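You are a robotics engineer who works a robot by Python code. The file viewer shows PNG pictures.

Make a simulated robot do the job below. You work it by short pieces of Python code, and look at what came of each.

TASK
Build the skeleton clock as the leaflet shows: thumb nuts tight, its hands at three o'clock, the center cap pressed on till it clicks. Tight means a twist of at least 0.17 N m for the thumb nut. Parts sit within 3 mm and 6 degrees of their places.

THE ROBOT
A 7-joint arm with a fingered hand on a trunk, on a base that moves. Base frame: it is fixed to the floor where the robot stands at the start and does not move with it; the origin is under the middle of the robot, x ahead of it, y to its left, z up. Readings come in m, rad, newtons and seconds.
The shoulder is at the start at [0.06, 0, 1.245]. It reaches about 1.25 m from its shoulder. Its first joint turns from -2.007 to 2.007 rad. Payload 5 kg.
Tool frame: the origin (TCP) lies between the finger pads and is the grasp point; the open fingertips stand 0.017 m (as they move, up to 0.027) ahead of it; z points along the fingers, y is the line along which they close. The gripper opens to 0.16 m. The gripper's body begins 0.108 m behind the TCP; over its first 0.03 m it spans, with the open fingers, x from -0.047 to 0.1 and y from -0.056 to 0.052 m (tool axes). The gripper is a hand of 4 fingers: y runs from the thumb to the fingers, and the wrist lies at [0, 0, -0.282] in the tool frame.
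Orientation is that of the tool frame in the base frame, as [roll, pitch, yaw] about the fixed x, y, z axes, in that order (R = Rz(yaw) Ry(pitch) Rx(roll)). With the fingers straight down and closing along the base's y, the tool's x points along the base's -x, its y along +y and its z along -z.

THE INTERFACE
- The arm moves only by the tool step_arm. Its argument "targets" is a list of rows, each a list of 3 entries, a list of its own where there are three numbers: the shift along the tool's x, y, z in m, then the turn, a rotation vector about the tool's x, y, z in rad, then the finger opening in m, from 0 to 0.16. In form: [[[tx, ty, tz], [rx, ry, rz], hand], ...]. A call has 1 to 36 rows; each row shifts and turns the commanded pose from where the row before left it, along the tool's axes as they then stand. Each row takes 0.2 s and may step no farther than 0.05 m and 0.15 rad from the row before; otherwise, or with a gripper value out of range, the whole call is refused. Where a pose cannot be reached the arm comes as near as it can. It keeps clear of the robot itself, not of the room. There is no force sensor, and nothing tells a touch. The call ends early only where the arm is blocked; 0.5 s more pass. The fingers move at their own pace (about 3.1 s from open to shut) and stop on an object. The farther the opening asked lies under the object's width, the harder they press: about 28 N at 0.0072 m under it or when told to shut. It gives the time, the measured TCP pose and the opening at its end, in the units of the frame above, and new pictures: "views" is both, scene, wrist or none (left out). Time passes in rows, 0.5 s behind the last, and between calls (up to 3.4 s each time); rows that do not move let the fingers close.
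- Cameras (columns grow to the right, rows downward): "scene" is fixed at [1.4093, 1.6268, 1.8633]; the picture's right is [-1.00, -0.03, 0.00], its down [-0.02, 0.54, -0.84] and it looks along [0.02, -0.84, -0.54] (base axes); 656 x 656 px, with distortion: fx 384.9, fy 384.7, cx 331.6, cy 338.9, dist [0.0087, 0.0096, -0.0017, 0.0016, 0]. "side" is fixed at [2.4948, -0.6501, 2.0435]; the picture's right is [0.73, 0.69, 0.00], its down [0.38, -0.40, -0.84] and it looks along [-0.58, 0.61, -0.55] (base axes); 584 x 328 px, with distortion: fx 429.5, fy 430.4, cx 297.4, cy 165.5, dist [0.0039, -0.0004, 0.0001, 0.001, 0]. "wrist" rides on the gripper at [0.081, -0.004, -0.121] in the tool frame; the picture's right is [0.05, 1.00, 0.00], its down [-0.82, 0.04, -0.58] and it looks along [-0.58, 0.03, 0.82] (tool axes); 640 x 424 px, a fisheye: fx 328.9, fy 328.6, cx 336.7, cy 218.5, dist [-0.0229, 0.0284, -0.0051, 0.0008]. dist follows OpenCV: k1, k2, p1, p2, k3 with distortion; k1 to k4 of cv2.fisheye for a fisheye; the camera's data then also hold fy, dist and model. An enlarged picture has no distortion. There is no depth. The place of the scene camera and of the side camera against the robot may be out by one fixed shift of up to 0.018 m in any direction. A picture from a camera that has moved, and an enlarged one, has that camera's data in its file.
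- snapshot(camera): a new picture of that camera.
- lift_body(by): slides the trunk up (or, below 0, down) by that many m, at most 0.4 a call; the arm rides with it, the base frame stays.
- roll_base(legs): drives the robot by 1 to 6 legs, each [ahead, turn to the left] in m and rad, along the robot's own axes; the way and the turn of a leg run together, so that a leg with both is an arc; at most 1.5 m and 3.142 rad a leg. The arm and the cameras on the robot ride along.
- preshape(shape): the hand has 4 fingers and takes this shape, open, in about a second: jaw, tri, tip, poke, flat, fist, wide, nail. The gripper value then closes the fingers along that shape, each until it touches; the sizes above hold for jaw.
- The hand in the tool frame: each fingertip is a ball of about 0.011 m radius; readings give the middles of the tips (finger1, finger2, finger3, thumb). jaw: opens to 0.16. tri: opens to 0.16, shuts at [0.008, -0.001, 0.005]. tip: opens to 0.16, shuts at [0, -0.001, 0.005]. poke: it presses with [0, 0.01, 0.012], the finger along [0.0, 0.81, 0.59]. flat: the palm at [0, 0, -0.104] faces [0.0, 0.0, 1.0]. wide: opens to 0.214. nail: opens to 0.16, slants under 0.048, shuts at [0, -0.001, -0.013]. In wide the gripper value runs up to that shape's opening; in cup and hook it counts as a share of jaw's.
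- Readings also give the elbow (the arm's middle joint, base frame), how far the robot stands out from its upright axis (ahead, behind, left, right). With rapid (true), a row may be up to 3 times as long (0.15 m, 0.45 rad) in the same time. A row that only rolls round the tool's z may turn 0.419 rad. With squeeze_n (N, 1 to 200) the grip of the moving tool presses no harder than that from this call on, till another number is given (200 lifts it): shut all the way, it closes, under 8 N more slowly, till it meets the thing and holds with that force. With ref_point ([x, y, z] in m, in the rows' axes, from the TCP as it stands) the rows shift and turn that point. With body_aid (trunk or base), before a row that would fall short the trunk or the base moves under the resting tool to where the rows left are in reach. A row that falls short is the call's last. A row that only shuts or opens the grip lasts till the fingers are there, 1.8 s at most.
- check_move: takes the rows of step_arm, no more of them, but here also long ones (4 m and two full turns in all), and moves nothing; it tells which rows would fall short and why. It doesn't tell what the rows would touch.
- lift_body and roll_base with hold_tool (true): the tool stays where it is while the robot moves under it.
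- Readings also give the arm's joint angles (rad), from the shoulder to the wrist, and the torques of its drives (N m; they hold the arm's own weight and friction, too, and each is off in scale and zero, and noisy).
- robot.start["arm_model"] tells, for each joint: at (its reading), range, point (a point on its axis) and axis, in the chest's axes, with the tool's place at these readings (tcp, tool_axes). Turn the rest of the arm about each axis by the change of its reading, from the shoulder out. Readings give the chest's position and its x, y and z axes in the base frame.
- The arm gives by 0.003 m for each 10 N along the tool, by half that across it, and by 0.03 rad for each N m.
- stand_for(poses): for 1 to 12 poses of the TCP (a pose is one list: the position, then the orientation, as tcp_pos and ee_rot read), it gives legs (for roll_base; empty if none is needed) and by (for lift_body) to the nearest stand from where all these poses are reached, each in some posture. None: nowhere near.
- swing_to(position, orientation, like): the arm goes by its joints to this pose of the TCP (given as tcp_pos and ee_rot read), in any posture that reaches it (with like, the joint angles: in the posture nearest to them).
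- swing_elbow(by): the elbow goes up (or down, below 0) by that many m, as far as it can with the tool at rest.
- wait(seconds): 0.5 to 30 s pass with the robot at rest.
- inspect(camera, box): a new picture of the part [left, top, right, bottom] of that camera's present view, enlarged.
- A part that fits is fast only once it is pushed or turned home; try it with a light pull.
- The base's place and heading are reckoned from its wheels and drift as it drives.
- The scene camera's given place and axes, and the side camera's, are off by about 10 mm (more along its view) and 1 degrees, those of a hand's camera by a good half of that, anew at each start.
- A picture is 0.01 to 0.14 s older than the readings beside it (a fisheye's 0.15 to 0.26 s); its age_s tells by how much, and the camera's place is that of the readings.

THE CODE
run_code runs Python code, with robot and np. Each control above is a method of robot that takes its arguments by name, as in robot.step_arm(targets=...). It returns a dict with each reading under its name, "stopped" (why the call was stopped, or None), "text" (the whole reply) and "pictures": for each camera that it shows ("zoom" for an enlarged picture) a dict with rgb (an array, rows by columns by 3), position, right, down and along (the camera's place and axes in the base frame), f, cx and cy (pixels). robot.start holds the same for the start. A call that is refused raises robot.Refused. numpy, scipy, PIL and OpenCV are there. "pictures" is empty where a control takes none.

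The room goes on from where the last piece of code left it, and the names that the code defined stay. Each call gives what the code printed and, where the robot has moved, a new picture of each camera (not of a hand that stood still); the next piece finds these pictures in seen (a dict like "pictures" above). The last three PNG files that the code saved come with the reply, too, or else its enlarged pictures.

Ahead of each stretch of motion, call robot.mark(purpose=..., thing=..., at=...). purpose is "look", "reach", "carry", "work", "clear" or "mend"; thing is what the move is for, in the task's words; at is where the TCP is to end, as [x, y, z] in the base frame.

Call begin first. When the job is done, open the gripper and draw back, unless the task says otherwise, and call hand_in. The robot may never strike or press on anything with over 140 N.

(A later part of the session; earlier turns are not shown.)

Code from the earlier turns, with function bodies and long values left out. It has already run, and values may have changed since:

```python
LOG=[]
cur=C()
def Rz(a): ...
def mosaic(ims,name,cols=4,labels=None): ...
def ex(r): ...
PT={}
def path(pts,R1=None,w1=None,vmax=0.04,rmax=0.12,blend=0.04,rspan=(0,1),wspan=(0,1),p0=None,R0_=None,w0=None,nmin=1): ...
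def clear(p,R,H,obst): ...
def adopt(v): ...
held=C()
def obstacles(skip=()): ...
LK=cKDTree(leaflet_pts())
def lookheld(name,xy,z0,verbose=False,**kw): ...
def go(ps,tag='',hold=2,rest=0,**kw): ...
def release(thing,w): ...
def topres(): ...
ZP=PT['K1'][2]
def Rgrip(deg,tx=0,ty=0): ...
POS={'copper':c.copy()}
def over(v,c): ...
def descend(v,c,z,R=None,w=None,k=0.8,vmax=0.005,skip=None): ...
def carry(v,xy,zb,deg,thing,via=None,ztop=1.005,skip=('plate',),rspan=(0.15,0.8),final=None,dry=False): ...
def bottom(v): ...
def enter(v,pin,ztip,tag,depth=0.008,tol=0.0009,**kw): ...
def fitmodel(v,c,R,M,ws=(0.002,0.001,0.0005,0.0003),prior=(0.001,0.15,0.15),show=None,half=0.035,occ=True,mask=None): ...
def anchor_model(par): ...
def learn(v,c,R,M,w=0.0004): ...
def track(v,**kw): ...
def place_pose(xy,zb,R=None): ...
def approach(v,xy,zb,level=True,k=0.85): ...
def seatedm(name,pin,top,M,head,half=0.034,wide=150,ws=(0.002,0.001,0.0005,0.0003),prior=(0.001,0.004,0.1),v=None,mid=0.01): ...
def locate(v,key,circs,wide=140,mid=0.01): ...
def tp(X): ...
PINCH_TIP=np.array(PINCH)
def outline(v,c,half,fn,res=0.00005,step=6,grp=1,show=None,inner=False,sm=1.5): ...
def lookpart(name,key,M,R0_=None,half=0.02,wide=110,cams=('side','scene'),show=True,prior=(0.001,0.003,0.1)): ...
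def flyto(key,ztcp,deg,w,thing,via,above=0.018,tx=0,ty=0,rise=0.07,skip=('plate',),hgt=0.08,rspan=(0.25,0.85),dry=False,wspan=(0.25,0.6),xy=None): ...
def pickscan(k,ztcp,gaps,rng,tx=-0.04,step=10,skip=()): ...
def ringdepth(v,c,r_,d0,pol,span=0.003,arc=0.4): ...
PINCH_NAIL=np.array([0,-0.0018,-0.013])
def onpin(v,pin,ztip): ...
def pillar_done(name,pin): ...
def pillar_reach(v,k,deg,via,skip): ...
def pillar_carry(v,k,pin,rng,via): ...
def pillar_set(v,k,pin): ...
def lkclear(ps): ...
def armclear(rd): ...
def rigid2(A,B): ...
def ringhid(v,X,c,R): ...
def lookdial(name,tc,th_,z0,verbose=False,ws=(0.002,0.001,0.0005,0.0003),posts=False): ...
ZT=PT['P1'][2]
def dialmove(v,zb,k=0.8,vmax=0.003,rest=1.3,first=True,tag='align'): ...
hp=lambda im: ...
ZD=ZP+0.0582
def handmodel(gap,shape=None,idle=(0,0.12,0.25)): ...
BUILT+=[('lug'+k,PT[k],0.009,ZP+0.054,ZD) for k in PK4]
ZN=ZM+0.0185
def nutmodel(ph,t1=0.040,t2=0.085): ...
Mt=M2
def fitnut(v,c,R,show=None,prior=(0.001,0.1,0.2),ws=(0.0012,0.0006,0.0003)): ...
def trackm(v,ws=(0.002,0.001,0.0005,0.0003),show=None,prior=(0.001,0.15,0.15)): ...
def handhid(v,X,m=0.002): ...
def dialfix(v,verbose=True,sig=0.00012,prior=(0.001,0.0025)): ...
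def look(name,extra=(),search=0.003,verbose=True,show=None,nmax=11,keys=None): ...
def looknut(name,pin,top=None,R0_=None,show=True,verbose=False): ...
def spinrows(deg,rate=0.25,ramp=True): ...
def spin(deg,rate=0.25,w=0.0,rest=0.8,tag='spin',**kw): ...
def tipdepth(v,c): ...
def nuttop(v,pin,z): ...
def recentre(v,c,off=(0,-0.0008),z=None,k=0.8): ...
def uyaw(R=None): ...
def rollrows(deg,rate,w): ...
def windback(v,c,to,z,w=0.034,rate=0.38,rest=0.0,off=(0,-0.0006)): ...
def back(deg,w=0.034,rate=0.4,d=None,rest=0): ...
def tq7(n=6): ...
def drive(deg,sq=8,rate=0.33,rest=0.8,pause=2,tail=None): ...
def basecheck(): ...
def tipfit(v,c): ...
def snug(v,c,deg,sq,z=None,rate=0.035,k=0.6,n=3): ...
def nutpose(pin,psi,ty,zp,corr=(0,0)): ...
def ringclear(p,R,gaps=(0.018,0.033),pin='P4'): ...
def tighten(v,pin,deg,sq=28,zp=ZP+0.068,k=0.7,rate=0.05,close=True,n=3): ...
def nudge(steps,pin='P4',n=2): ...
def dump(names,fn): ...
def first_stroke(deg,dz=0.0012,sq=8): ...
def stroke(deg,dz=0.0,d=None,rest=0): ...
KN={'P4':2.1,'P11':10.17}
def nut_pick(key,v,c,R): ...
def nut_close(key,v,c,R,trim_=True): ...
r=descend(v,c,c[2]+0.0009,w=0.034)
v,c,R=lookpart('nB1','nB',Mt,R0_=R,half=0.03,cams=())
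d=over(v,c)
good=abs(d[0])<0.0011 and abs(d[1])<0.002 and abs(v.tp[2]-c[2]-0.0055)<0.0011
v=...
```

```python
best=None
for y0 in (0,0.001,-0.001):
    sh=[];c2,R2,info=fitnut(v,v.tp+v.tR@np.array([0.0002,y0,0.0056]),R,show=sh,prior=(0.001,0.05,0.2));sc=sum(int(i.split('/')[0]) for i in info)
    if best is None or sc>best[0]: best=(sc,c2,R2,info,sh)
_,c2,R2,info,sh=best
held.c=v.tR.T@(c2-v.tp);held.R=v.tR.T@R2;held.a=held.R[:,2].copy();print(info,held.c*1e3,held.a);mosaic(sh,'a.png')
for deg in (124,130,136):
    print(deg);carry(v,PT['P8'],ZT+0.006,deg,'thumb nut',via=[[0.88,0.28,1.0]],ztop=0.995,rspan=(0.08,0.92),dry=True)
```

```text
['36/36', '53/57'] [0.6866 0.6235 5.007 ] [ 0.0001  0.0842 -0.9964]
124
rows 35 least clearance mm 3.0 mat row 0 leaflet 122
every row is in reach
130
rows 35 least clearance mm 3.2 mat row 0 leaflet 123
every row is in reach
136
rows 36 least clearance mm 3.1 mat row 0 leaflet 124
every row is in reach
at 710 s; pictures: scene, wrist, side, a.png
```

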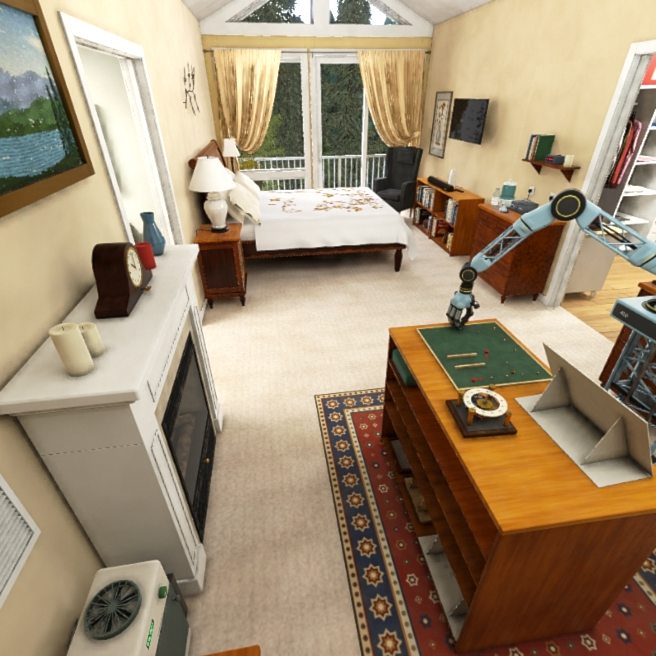

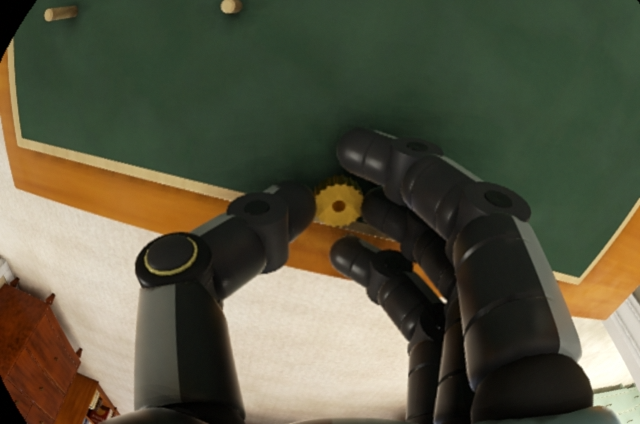

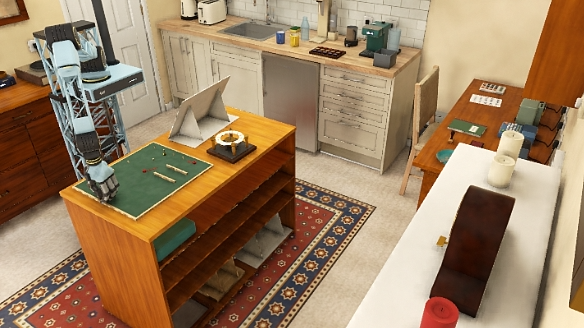

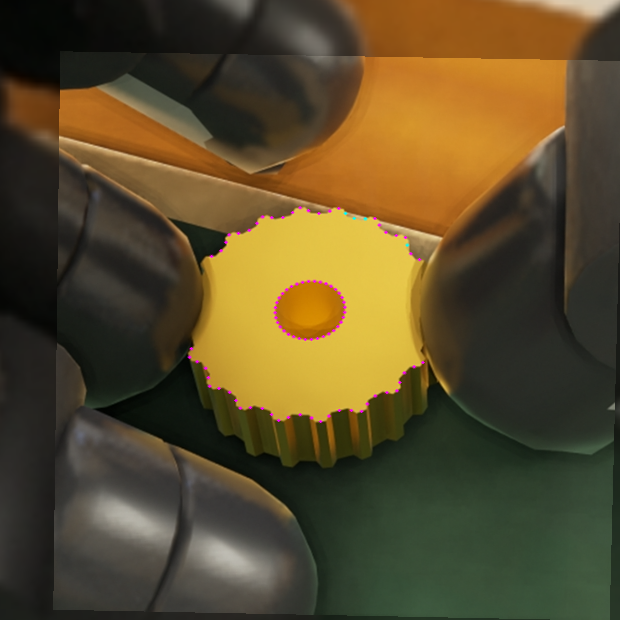

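```python
r=carry(v,PT['P8'],ZT+0.006,127,'thumb nut',via=[[0.88,0.28,1.0]],ztop=0.995,rspan=(0.08,0.92))
v=lookheld('nB3',PT['P8'],ZT,ws=(0.0012,0.0006,0.0003))
```

```text
rows 35 least clearance mm 2.9 mat row 0 leaflet 122
every row is in reach
t 718.9 tcp [0.8305 0.6074 0.9583] err mm [-4.6 -2.8 -1.4] rot err mrad [ 0.8 -2.6  2. ] w 0.0108 tq [-0.28, -45.23, 14.19, -9.12, 0.11, 0.4, 0.08]
[0.171, 1.112, 0.852, 1.391, -0.853, 1.126, -2.752]
  dial fix 433/438 change [ 0.07  0.27 -0.02 -1.6   0.54 -1.23] sd [0.11 0.11 0.19] points {'P11': 0.3, 'Bcopper': 0.8, 'TPk': 1.0} true-cmd [-5.33 -1.51 -0.79]
  held: moved [0.02 0.01 0.96] turned mrad [-17.6   0.1   9.9] ['36/36', '49/56']
bottom off axis mm [-5.5  -1.73] height over seat 4.25 tilt mrad [10.6 11.9]
  landmarks 3 top off axis [-5.37 -1.59]
at 719 s; pictures: scene, wrist, side, a.png
```

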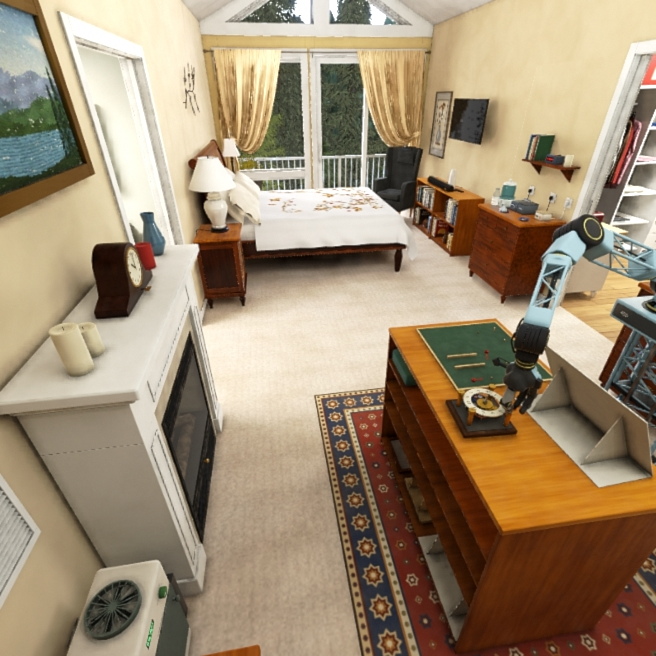

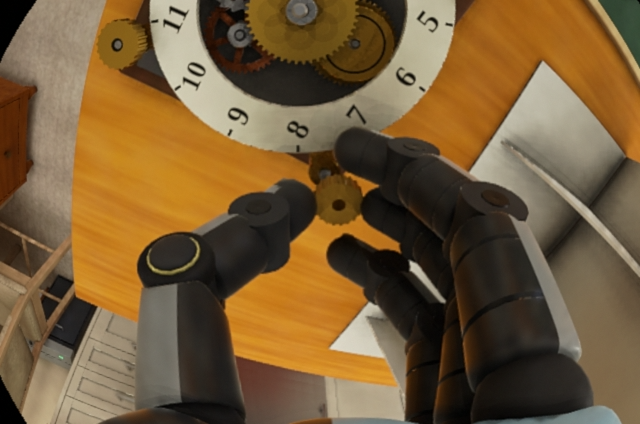

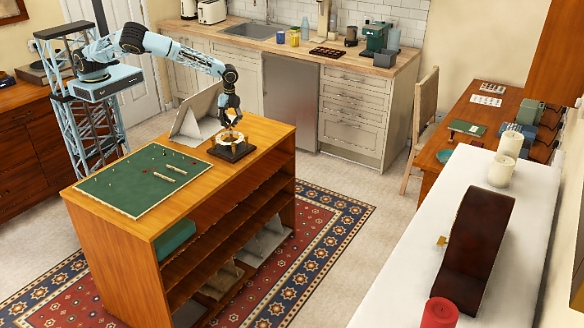

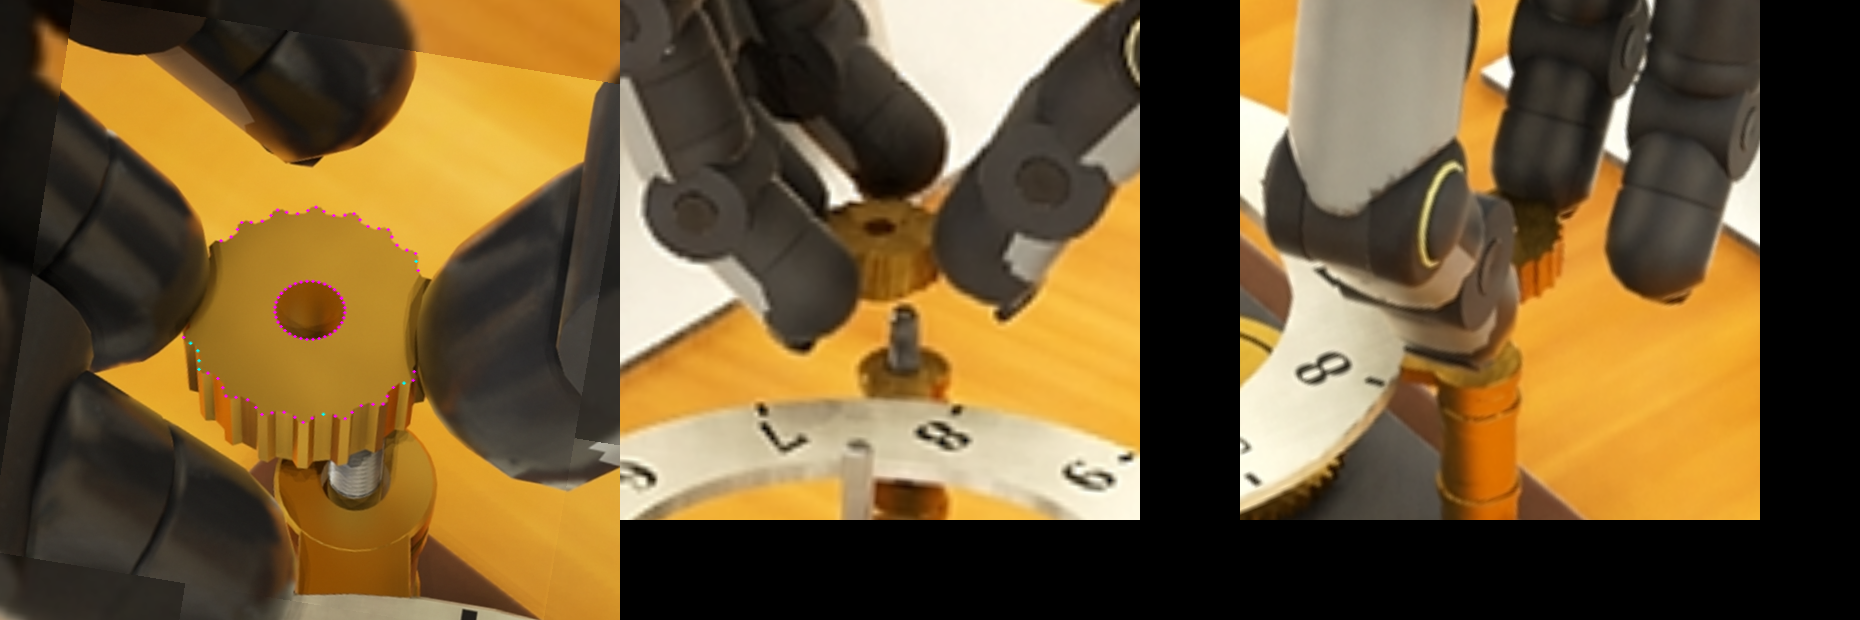

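```python
v=enter(v,'P8',ZT,'nB4',depth=0.0060,tol=0.0011,ws=(0.0012,0.0006,0.0003))
c=v.tp+v.tR@held.c
print('bottom over dial',round((bottom(v)[2]-ZD)*1e3,2),'tcp',round((v.tp[2]-ZP)*1e3,2),'tip depth',tipdepth(v,c))
```

```text
t 721.0 tcp [0.8353 0.6106 0.956 ] err mm [ 1.1  0.6 -1.2] rot err mrad [-0.1  2.3  0. ] w 0.0108 tq [-0.22, -45.49, 14.09, -9.05, 0.05, 0.34, 0.11]
  dial fix 332/437 change [ 0.06  0.12  0.26  0.27  1.3  -1.1 ] sd [0.06 0.07 0.17] points {'TPc': 1.0, 'Pc': 0.5, 'P11': 1.2, 'Bcopper': 0.8, 'TPk': 1.1} true-cmd [ 0.67  0.37 -0.18]
  held: moved [-0.11 -0.04  0.23] turned mrad [-1.8  1.3 -0.2] ['36/36', '48/56']
bottom off axis mm [-0.25  0.17] height over seat 2.09 tilt mrad [3.1 2.9]
  landmarks 5 top off axis [-0.21  0.21]
t 723.2 tcp [0.8347 0.612  0.9493] err mm [-0.4  1.8  0.4] rot err mrad [ 1.3 -1.   0.2] w 0.011 tq [-0.05, -44.82, 13.47, -8.53, -0.03, 0.44, 0.09]
  dial fix 415/422 change [ 0.07  0.33  0.   -2.39  0.52 -1.94] sd [0.09 0.09 0.18] points {'P11': 0.5, 'Bcopper': 0.7, 'TPk': 1.0} true-cmd [-0.59  1.77  0.58]
  held: moved [0.34 0.42 1.05] turned mrad [ 37.2 143.5 -43.9] ['4/36', '21/52']
bottom off axis mm [0.56 0.19] height over seat -6.31 tilt mrad [-114.    90.7]
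  landmarks 3 top off axis [-0.81  1.28]
bottom over dial 5.5 tcp 82.73 tip depth (np.float64(-1.08), 0.2)
at 723 s; pictures: scene, wrist, side, a.png
```

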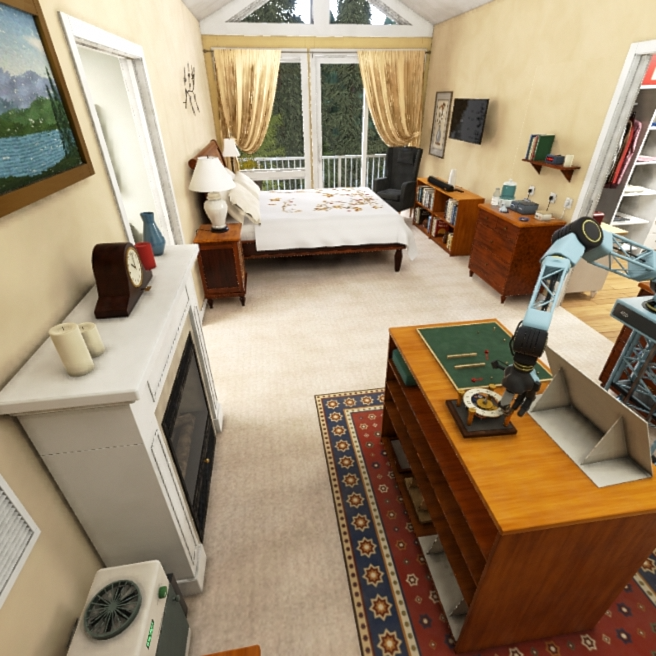

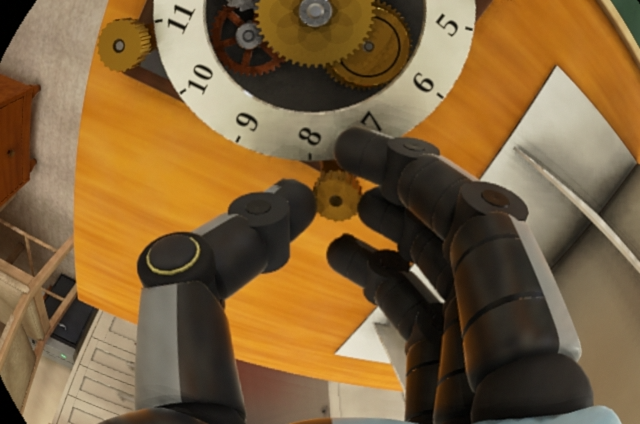

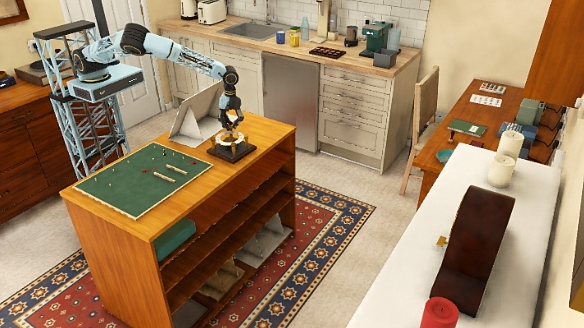

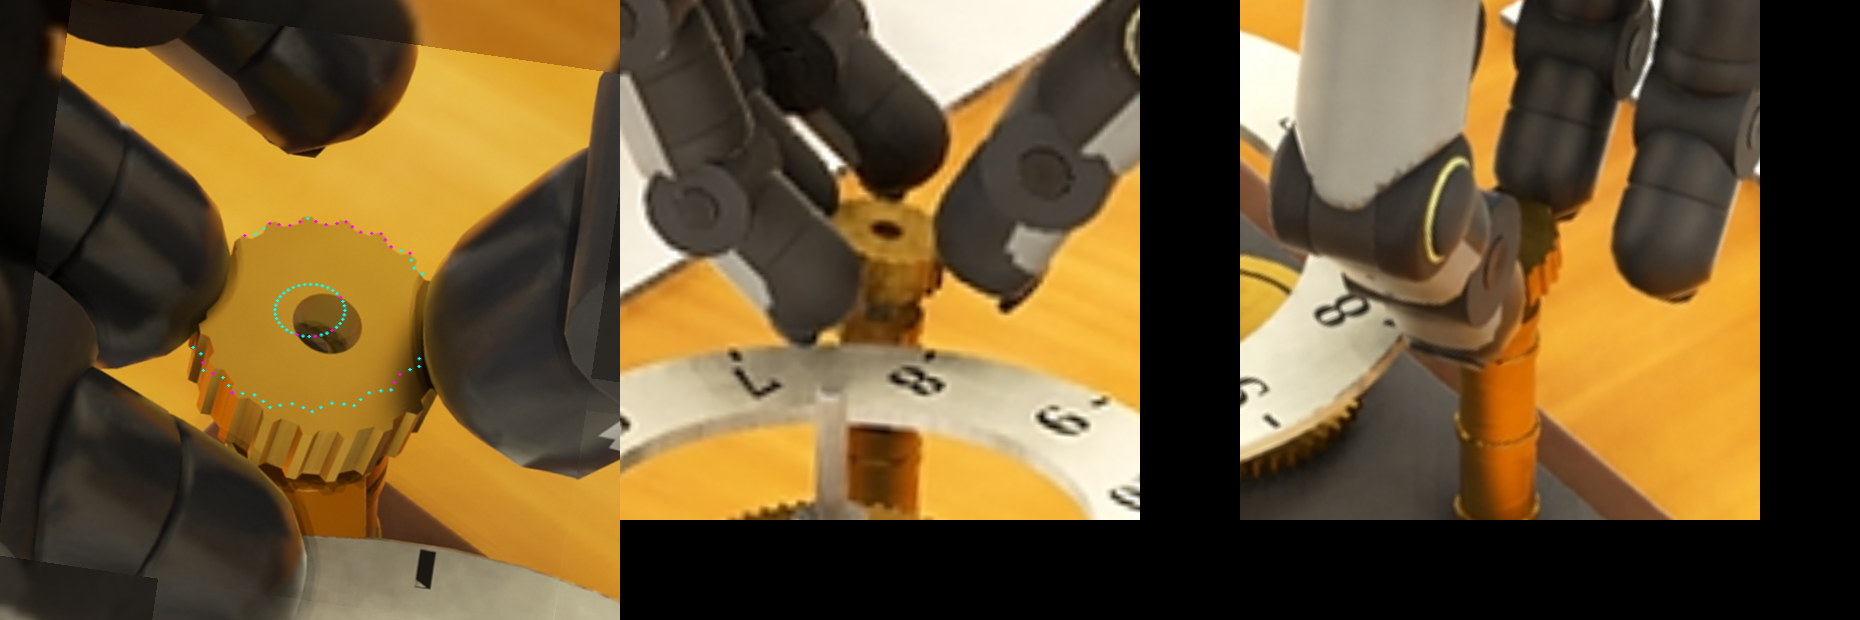

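```python
best=None
for off in ([0.001,0,0],[0.001,0.001,0],[0,0.001,0],[0,0,0]):
  for tl in ([0,0,0],[0,0.12,0],[-0.1,0.1,0]):
    c0=np.r_[PT['P8'][:2],ZD+0.0178]+off
    c2,R2,info=fitmodel(v,c0,ex(tl)@v.tR@held.R*0+ex(tl)@Rz(np.arctan2(*(v.tR@held.R)[[1,0],0])),Mt,ws=(0.0012,0.0006,0.0003),prior=(0.002,0.15,0.2),half=0.03);sc=sum(int(i.split('/')[0]) for i in info)
    if best is None or sc>best[0]: best=(sc,c2,R2,info)
sh=[];c2,R2,info=fitnut(v,best[1],best[2],show=sh,prior=(0.002,0.15,0.2),ws=(0.0005,0.0003))
print(info,'top off',(c2-PT['P8'])*1e3,'tilt',R2[:2,2],'bottom',(c2-R2[:,2]*0.012-PT['P8'])*1e3);mosaic(sh,'a.png')
```

```text
['36/36', '48/52'] top off [1.3788 1.5684 5.4023] tilt [0.1364 0.13  ] bottom [-0.2581  0.0081 -6.3826]
at 723 s; pictures: a.png
```

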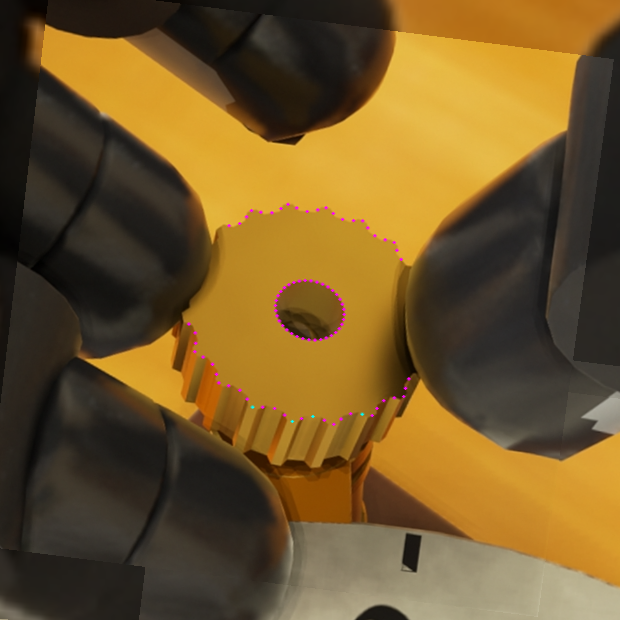

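```python
robot.mark(purpose='work',thing='thumb nut',at=list(np.r_[PT['P8'][:2],ZP+0.080]))
adopt(v);Rn=Rgrip(130);tg=np.r_[PT['P8'][:2]-(Rn@[0,-0.0006,0.005])[:2],ZP+0.0802];tg[:2]=cur.p[:2]+0.85*(tg-cur.p)[:2]
r=go([(cur.p,cur.R,0.034)]+path([tg],Rn,0.034,w0=0.034,nmin=2),'ease',hold=0,rest=0.7);held.on=False
v,c,R=looknut('nB5','P8');print('tip depth',tipdepth(v,c),r['joint angles'])
print(robot.check_move(targets=rollrows(382,0.33,0.0))['text'].split('\n')[0])
```

```text
t 725.9 tcp [0.8344 0.6088 0.9461] err mm [ 0.1 -0.3 -0.8] rot err mrad [3.4 3.7 0.7] w 0.0335 tq [-0.22, -44.1, 14.35, -9.05, 0.02, 0.32, 0.09]
  dial fix 395/426 change [ 0.05  0.12  0.13  0.6   0.91 -1.09] sd [0.05 0.06 0.15] points {'TPc': 0.6, 'Pc': 0.7, 'P11': 0.9, 'Bcopper': 0.7, 'TPk': 1.0} true-cmd [-0.7  -0.65 -0.2 ]
  nut: off axis [0.06 0.1 ] over seat 5.08 tilt [-1.  2.] knurl 6.97 ['36/36', '73/80'] in tool [ 0.3  -1.31  4.72] tcp over plate 80.0 yaw 130.1
tip depth (np.float64(4.94), 51.1) [0.201, 1.101, 0.852, 1.459, -0.906, 1.009, -2.761]
every row is in reach
at 726 s; pictures: scene, wrist, side, a.png
```

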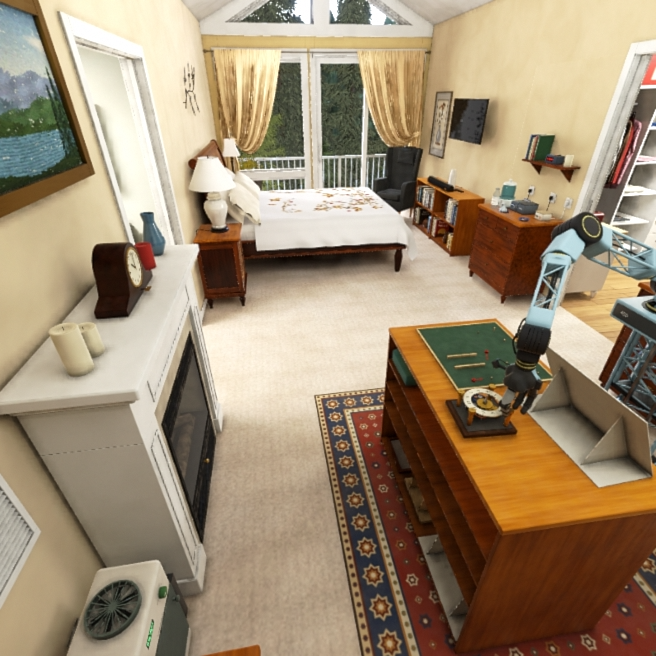

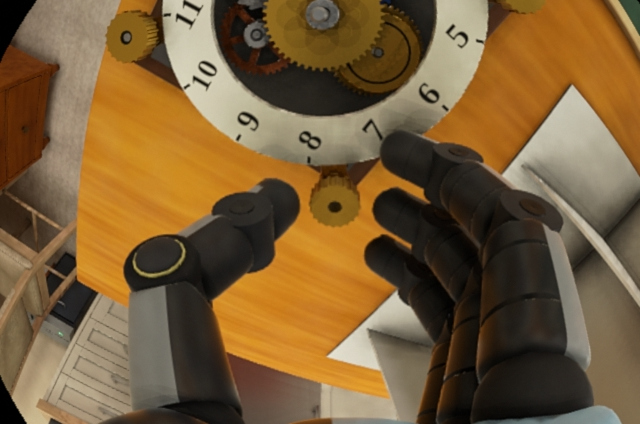

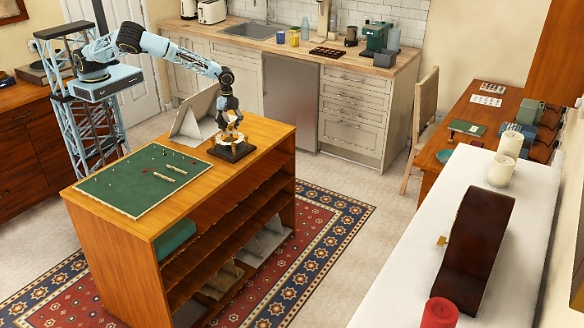

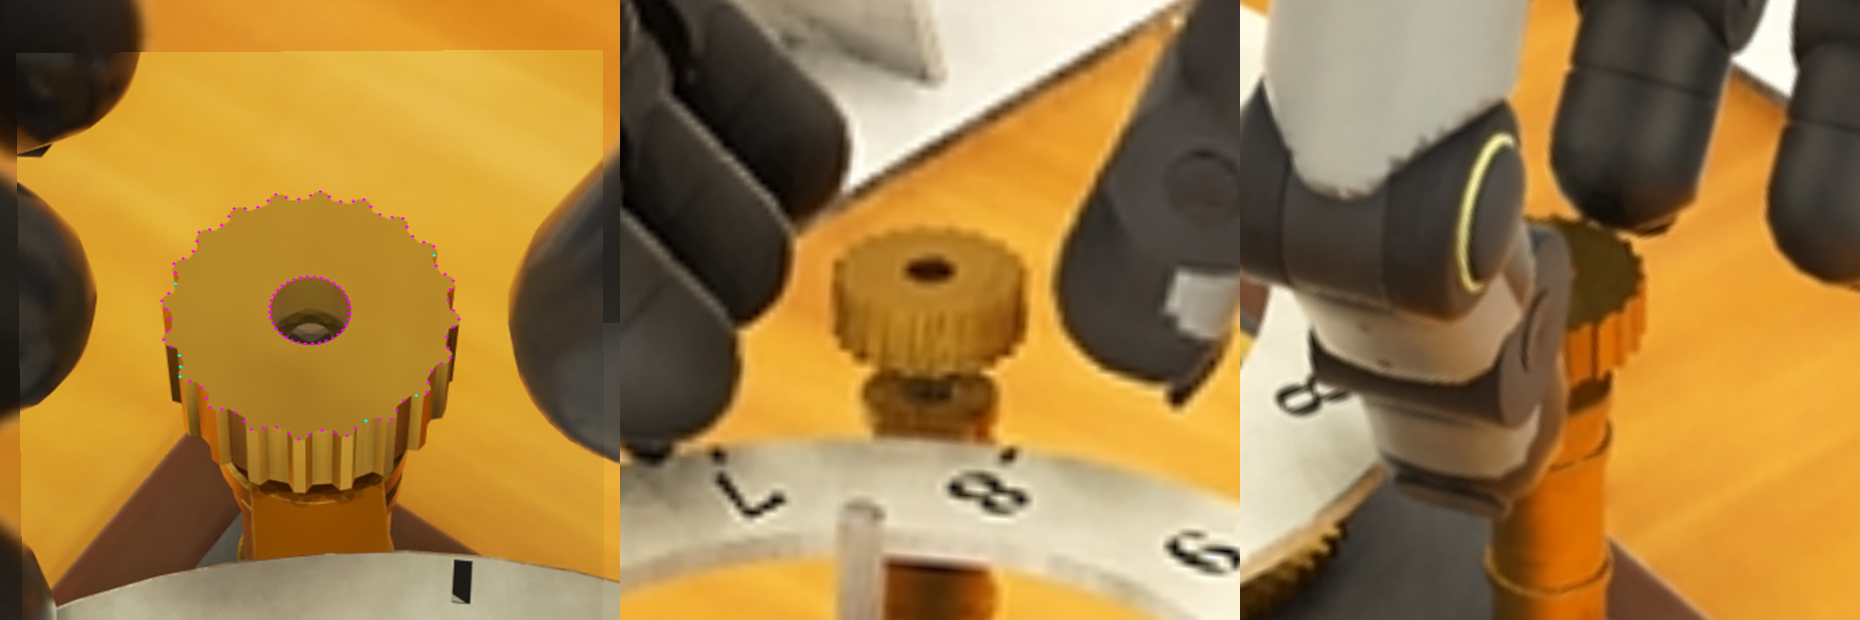

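```python
ps=[(cur.p,Rgrip(130-a),0.034) for a in range(10,381,10)]
bl=min((LK.query(np.concatenate([handmodel(0.034)[0],[[0,0,z,0.05,1] for z in(-0.17,-0.22,-0.28)]])[:,:3]@Q.T+q)[0]-np.concatenate([handmodel(0.034)[0][:,3],[0.05]*3])).min() for q,Q,w in ps)
print('leaflet clearance',bl)
if bl>0.03:
    r=drive(380,sq=8,pause=5,rest=0.5)
    v,c,R=looknut('nB6','P8',show=False);td=tipdepth(v,c);print('tip depth',td)
    if not r['stopped'] and td[0]<4.2:
        r=back(380,w=0.034,d=np.array([0,0,-0.0009]))
        r=drive(380,sq=8,pause=5,rest=0.5)
        v,c,R=looknut('nB7','P8');print('tip depth',tipdepth(v,c))
```

```text
leaflet clearance 0.0867655438192099
t 733.1 tcp [0.8348 0.6082 0.9463] err mm [ 0.5 -0.9 -0.6] rot err mrad [ 5.  -2.  -0.3] w 0.0135 tq [0.62, -43.27, -15.32, -8.59, -0.65, 0.54, 0.1]
  j7 2.857
  dial fix 351/452 change [ 0.05  0.13  0.14  0.09  0.72 -0.98] sd [0.07 0.1  0.2 ] points {'TPc': 0.9, 'Bescape': 1.4, 'TPe': 0.5, 'Bcopper': 0.6, 'P11': 0.8} true-cmd [-0.55 -0.86  0.22]
  nut: off axis [-0.04  0.11] over seat 3.95 tilt [-1.  1.] knurl 7.28 ['36/36', '50/52'] in tool [-0.46 -1.15  6.28] tcp over plate 80.42 yaw -250.1
tip depth (np.float64(3.9), 63.9)
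t 738.8 tcp [0.8347 0.608  0.9455] err mm [ 0.4 -1.1 -0.5] rot err mrad [4.7 0.6 3.7] w 0.0335 tq [-0.5, -44.63, 14.2, -8.22, 0.12, 0.21, 0.09]
t 745.8 tcp [0.835  0.6088 0.9464] err mm [ 0.7 -0.3  0.4] rot err mrad [ 2.3  2.5 -3.3] w 0.0114 tq [0.89, -43.96, -15.54, -8.9, -0.68, 0.46, 0.07]
  j7 2.864
  dial fix 343/451 change [ 0.04  0.11  0.12 -0.14  0.65 -0.84] sd [0.07 0.09 0.19] points {'TPc': 0.9, 'Bescape': 1.2, 'TPe': 0.5, 'Bcopper': 0.4, 'TPk': 0.6, 'P11': 0.8} true-cmd [ 0.47 -0.62  0.13]
  nut: off axis [-0.06  0.08] over seat 3.03 tilt [-2.  2.] knurl 5.49 ['36/36', '49/52'] in tool [-0.57 -0.11  6.19] tcp over plate 79.43 yaw -250.3
tip depth (np.float64(2.92), 86.4)
at 746 s; pictures: scene, wrist, side, a.png
```

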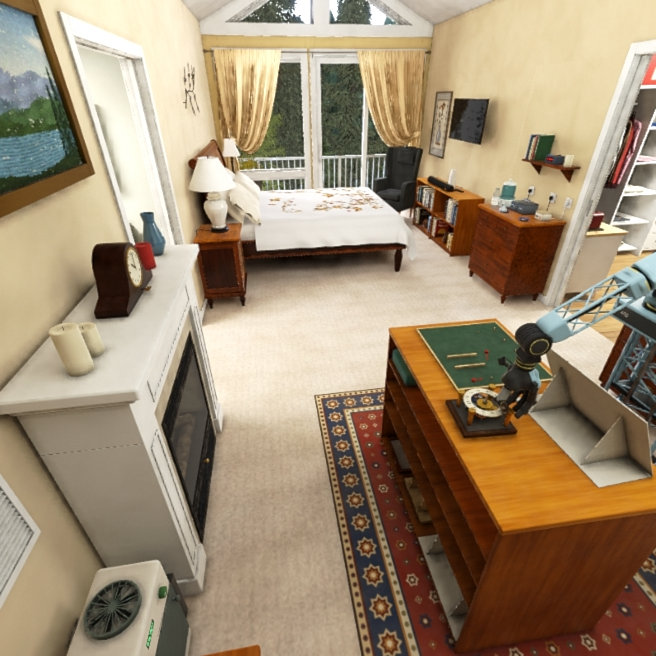

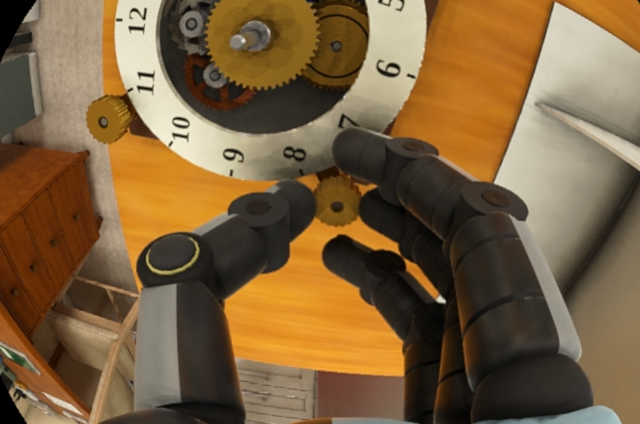

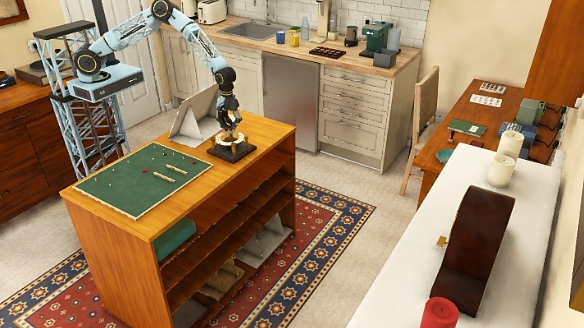

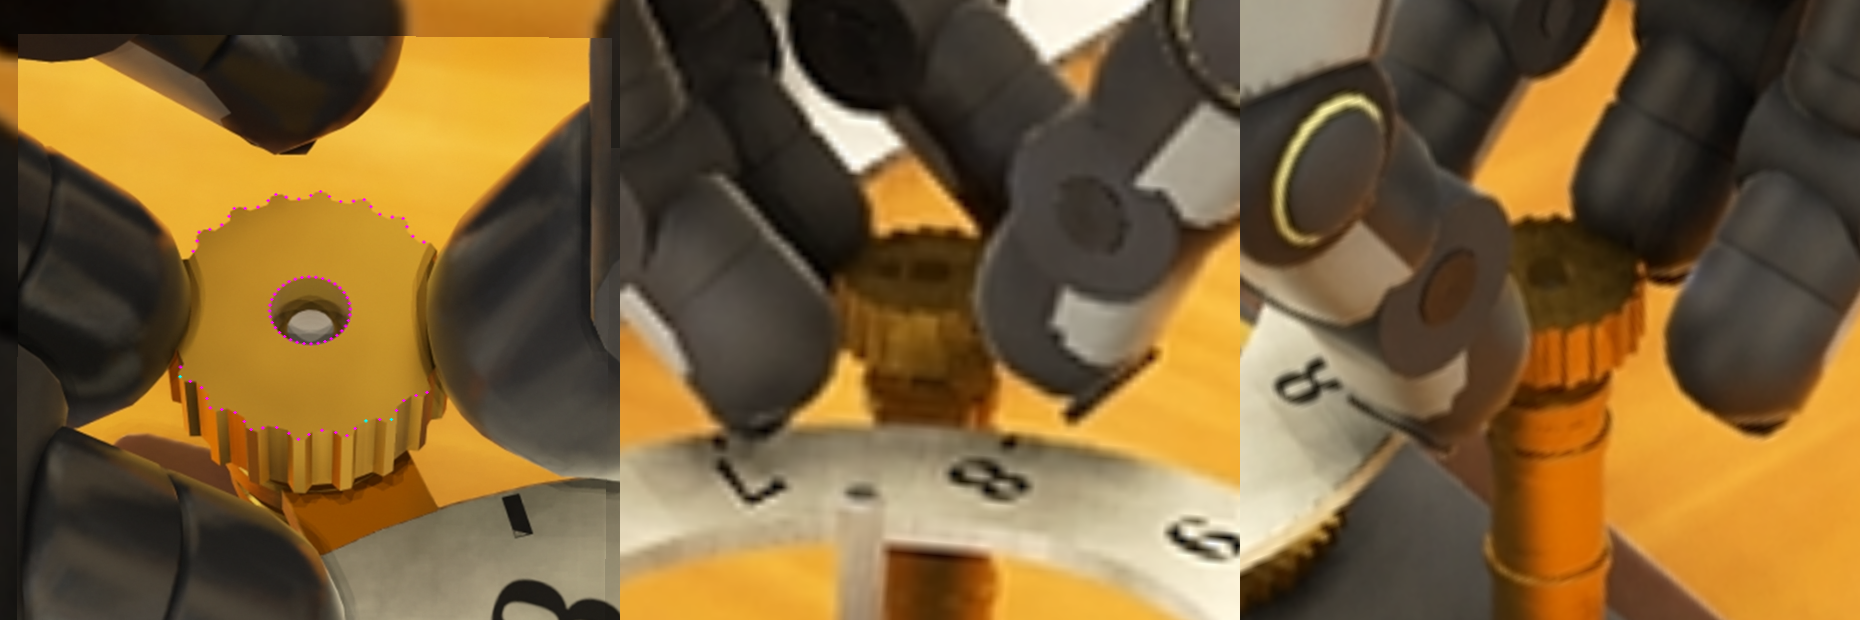

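```python
for i,(t,r) in list(enumerate(LOG))[-5:]: print(i,t,r['time_s'],r['joint angles'][6],r['width'],r['shape'])
v,c,R=looknut('nB7b','P8');print('tip depth',tipdepth(v,c),'cmd z',round((cur.p[2]-ZP)*1e3,2),'w',cur.w)
```

```text
403 drive 732.6 2.861 0.0135 jaw
404 wait 733.1 2.857 0.0135 jaw
405 back 738.8 -2.758 0.0335 jaw
406 drive 745.3 2.866 0.0114 jaw
407 wait 745.8 2.864 0.0114 jaw
  dial fix 342/451 change [ 0.04  0.11  0.12 -0.14  0.65 -0.85] sd [0.07 0.09 0.19] points {'TPc': 0.9, 'Bescape': 1.2, 'TPe': 0.5, 'Bcopper': 0.4, 'TPk': 0.6, 'P11': 0.8} true-cmd [ 0.47 -0.62  0.12]
  nut: off axis [-0.06  0.09] over seat 3.01 tilt [-1.  2.] knurl 5.52 ['36/36', '50/52'] in tool [-0.59 -0.11  6.21] tcp over plate 79.42 yaw -250.3
tip depth (np.float64(2.92), 92.3) cmd z 79.3 w 0.0
at 746 s; pictures: a.png
```

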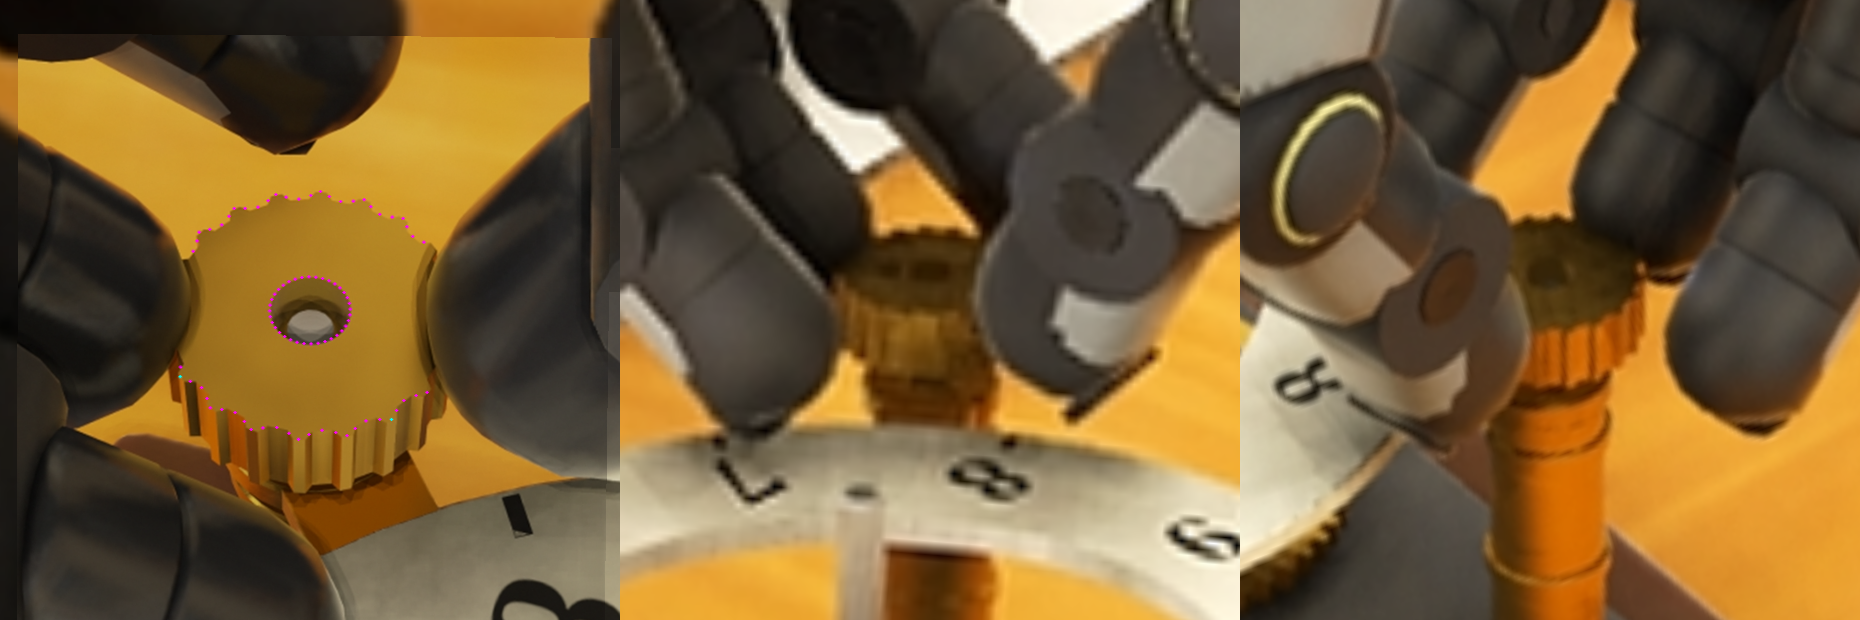

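```python
r=back(386,w=0.034,d=np.array([0,0,-0.0007]))
if not r['stopped']: r=drive(386,sq=8,pause=5,rest=0)
if not r['stopped']: r=back(386,w=0.034)
if not r['stopped']: r=drive(386,sq=8,pause=5,rest=0.5)
v,c,R=looknut('nB8','P8');print('tip depth',tipdepth(v,c),tipfit(v,c))
```

```text
t 751.5 tcp [0.8341 0.6068 0.9435] err mm [-0.2 -2.3 -1.8] rot err mrad [-1.1 -0.3 -1.1] w 0.0344 tq [-0.19, -44.13, 14.08, -8.84, 0.13, 0.22, 0.12]
t 758.2 tcp [0.8353 0.6081 0.9456] err mm [ 1.  -1.   0.3] rot err mrad [ 4.   0.8 -8.3] w 0.0116 tq [0.86, -43.02, -16.22, -8.87, -0.81, 0.37, 0.14]
  j7 2.869
t 763.8 tcp [0.8349 0.6087 0.9448] err mm [ 0.6 -0.4 -0.5] rot err mrad [ 1.8 -0.4  1.9] w 0.0339 tq [-0.28, -44.29, 15.12, -8.22, 0.12, 0.33, 0.1]
t 771.0 tcp [0.8356 0.6073 0.9479] err mm [ 1.3 -1.8  2.6] rot err mrad [ 4.6 -1.1 -6.3] w 0.0111 tq [-0.96, -42.85, -11.87, -10.42, 0.16, 0.32, 0.12]
  j7 2.904
  dial fix 299/458 change [ 0.01  0.06  0.14  0.43  0.38 -0.39] sd [0.06 0.08 0.17] points {'TPc': 0.4, 'P8': 1.5, 'Bescape': 1.4, 'TPe': 0.6, 'P11': 0.4} true-cmd [ 0.33 -2.47  1.6 ]
  nut: off axis [-0.06  0.21] over seat 0.63 tilt [ 1. -2.] knurl 10.51 ['36/36', '45/50'] in tool [-2.37 -0.85  9.38] tcp over plate 80.2 yaw -250.4
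tip depth (np.float64(0.86), 105.8) (np.float64(0.844), np.float64(1.993), np.float64(1.0))
at 771 s; pictures: scene, wrist, side, a.png
```

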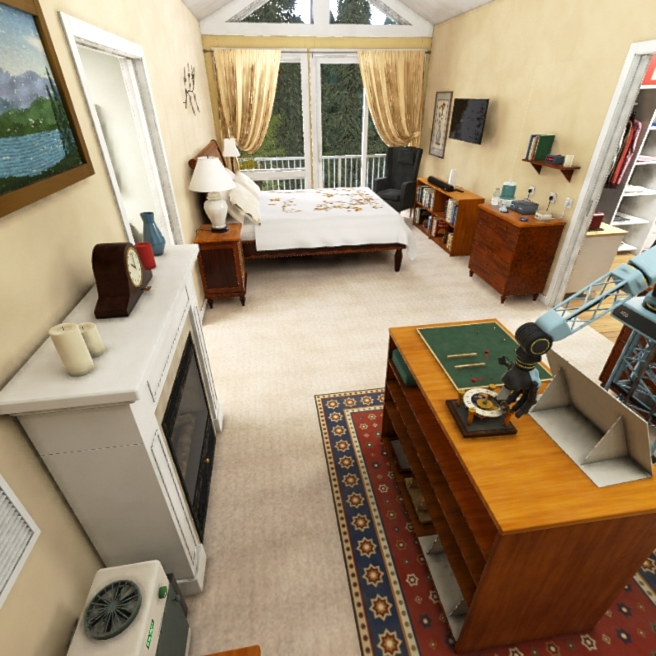

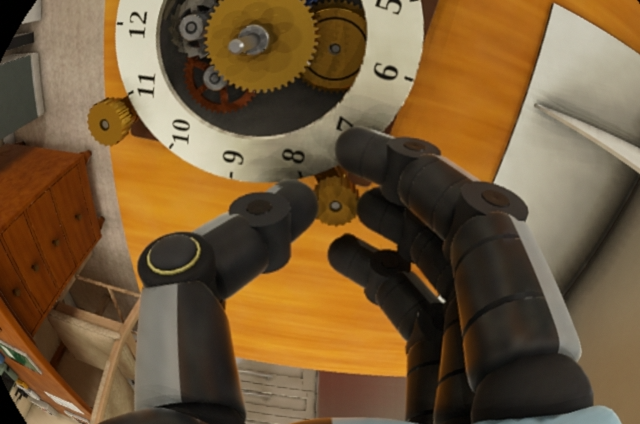

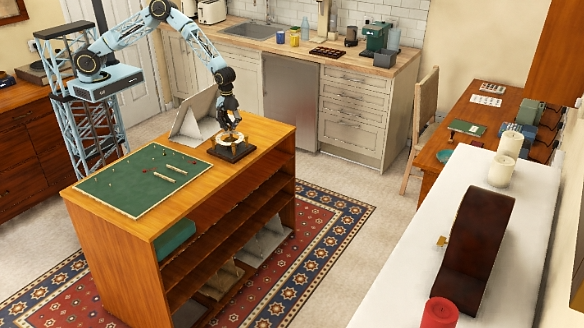

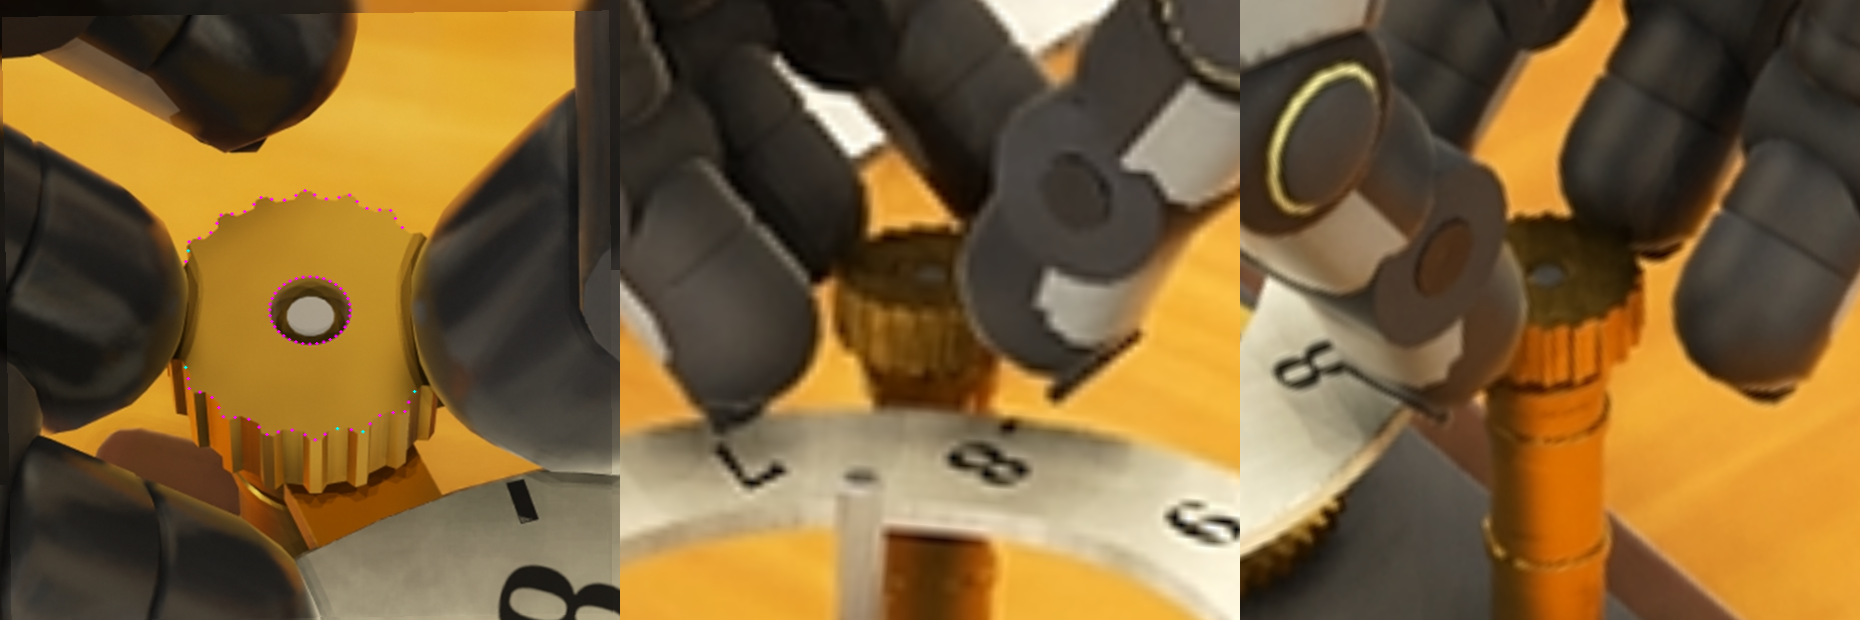

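```python
KN['P8']=10.51
BUILT.append(('nutP8',PT['P8'].copy(),0.0125,ZD,ZD+0.012))
print(PINCH_TIP,PINCH_NAIL)
HD={p:np.degrees(np.arctan2(*(PT[p]-PT['Pc'])[[1,0]])) for p in('P1','P4','P8','P11')};HD['P8']-=360;print(HD)
QT=np.array([0,-0.0015,0.005])
def tpose(pin,rel,zp,tx=-0.05):
    R=Rgrip(HD[pin]+rel,tx,0);return np.r_[PT[pin][:2],zp]-R@QT,R
for pin in ('P8','P4','P1','P11'):
    ob=obstacles(['plate',pin,'pil'+pin,'nut'+pin]);out=[]
    for rel,g_ in ((20,0.034),(16,0.034),(12,0.034),(0,0.019),(-14,0.019),(-18,0.019),(-18,0.034),(-22,0.019)):
        p,R_=tpose(pin,rel,ZP+0.0675);H=handmodel(g_,'tip')[0];d=clear(p,R_,H,ob);out.append((rel,g_,round(d[0]*1e3,1),d[1]))
    p,R_=tpose(pin,14,ZP+0.0675);H=handmodel(0.034,'tip')[0]
    print(pin,out,'idle',clear(p,R_,H[54:],ob),'leaflet',round((LK.query(H[:,:3]@R_.T+p)[0]-H[:,3]).min()*1e3))
p,R_=tpose('P8',14,ZP+0.108);H=handmodel(0.16,'tip')[0];print('open',clear(p,R_,H,obstacles(['plate'])),round((LK.query(H[:,:3]@R_.T+p)[0]-H[:,3]).min()*1e3))
```

```text
[ 0.     -0.0006  0.0052] [ 0.     -0.0018 -0.013 ]
{'P1': np.float64(-26.845532717040097), 'P4': np.float64(-121.52739142123954), 'P8': np.float64(-222.57244036941572), 'P11': np.float64(42.71551992083904)}
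P8 [(20, 0.034, np.float64(0.9), 'ring'), (16, 0.034, np.float64(2.3), 'ring'), (12, 0.034, np.float64(3.9), 'ring'), (0, 0.019, np.float64(2.2), 'lugP8'), (-14, 0.019, np.float64(0.9), 'ring'), (-18, 0.019, np.float64(-0.2), 'ring'), (-18, 0.034, np.float64(-0.7), 'ring'), (-22, 0.019, np.float64(-1.1), 'ring')] idle (np.float64(0.013619469267325823), 'ring') leaflet 76
P4 [(20, 0.034, np.float64(0.9), 'ring'), (16, 0.034, np.float64(2.3), 'ring'), (12, 0.034, np.float64(3.9), 'ring'), (0, 0.019, np.float64(2.2), 'lugP4'), (-14, 0.019, np.float64(1.0), 'ring'), (-18, 0.019, np.float64(-0.1), 'ring'), (-18, 0.034, np.float64(-0.6), 'ring'), (-22, 0.019, np.float64(-1.0), 'ring')] idle (np.float64(0.013595201381736331), 'ring') leaflet 111
P1 [(20, 0.034, np.float64(-7.3), 'nutP11'), (16, 0.034, np.float64(-7.3), 'nutP11'), (12, 0.034, np.float64(-7.3), 'nutP11'), (0, 0.019, np.float64(2.2), 'lugP1'), (-14, 0.019, np.float64(0.5), 'ring'), (-18, 0.019, np.float64(-0.5), 'ring'), (-18, 0.034, np.float64(-0.9), 'ring'), (-22, 0.019, np.float64(-1.4), 'ring')] idle (np.float64(-0.007308163093487575), 'nutP11') leaflet 207
P11 [(20, 0.034, np.float64(0.8), 'ring'), (16, 0.034, np.float64(2.2), 'ring'), (12, 0.034, np.float64(3.7), 'ring'), (0, 0.019, np.float64(2.2), 'lugP11'), (-14, 0.019, np.float64(0.5), 'ring'), (-18, 0.019, np.float64(-0.5), 'ring'), (-18, 0.034, np.float64(-1.0), 'ring'), (-22, 0.019, np.float64(-1.5), 'ring')] idle (np.float64(0.013646404223429342), 'ring') leaflet 222
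open (np.float64(0.0483077318435995), 'ring') 76
at 771 s; pictures: none, as the robot has not moved
```

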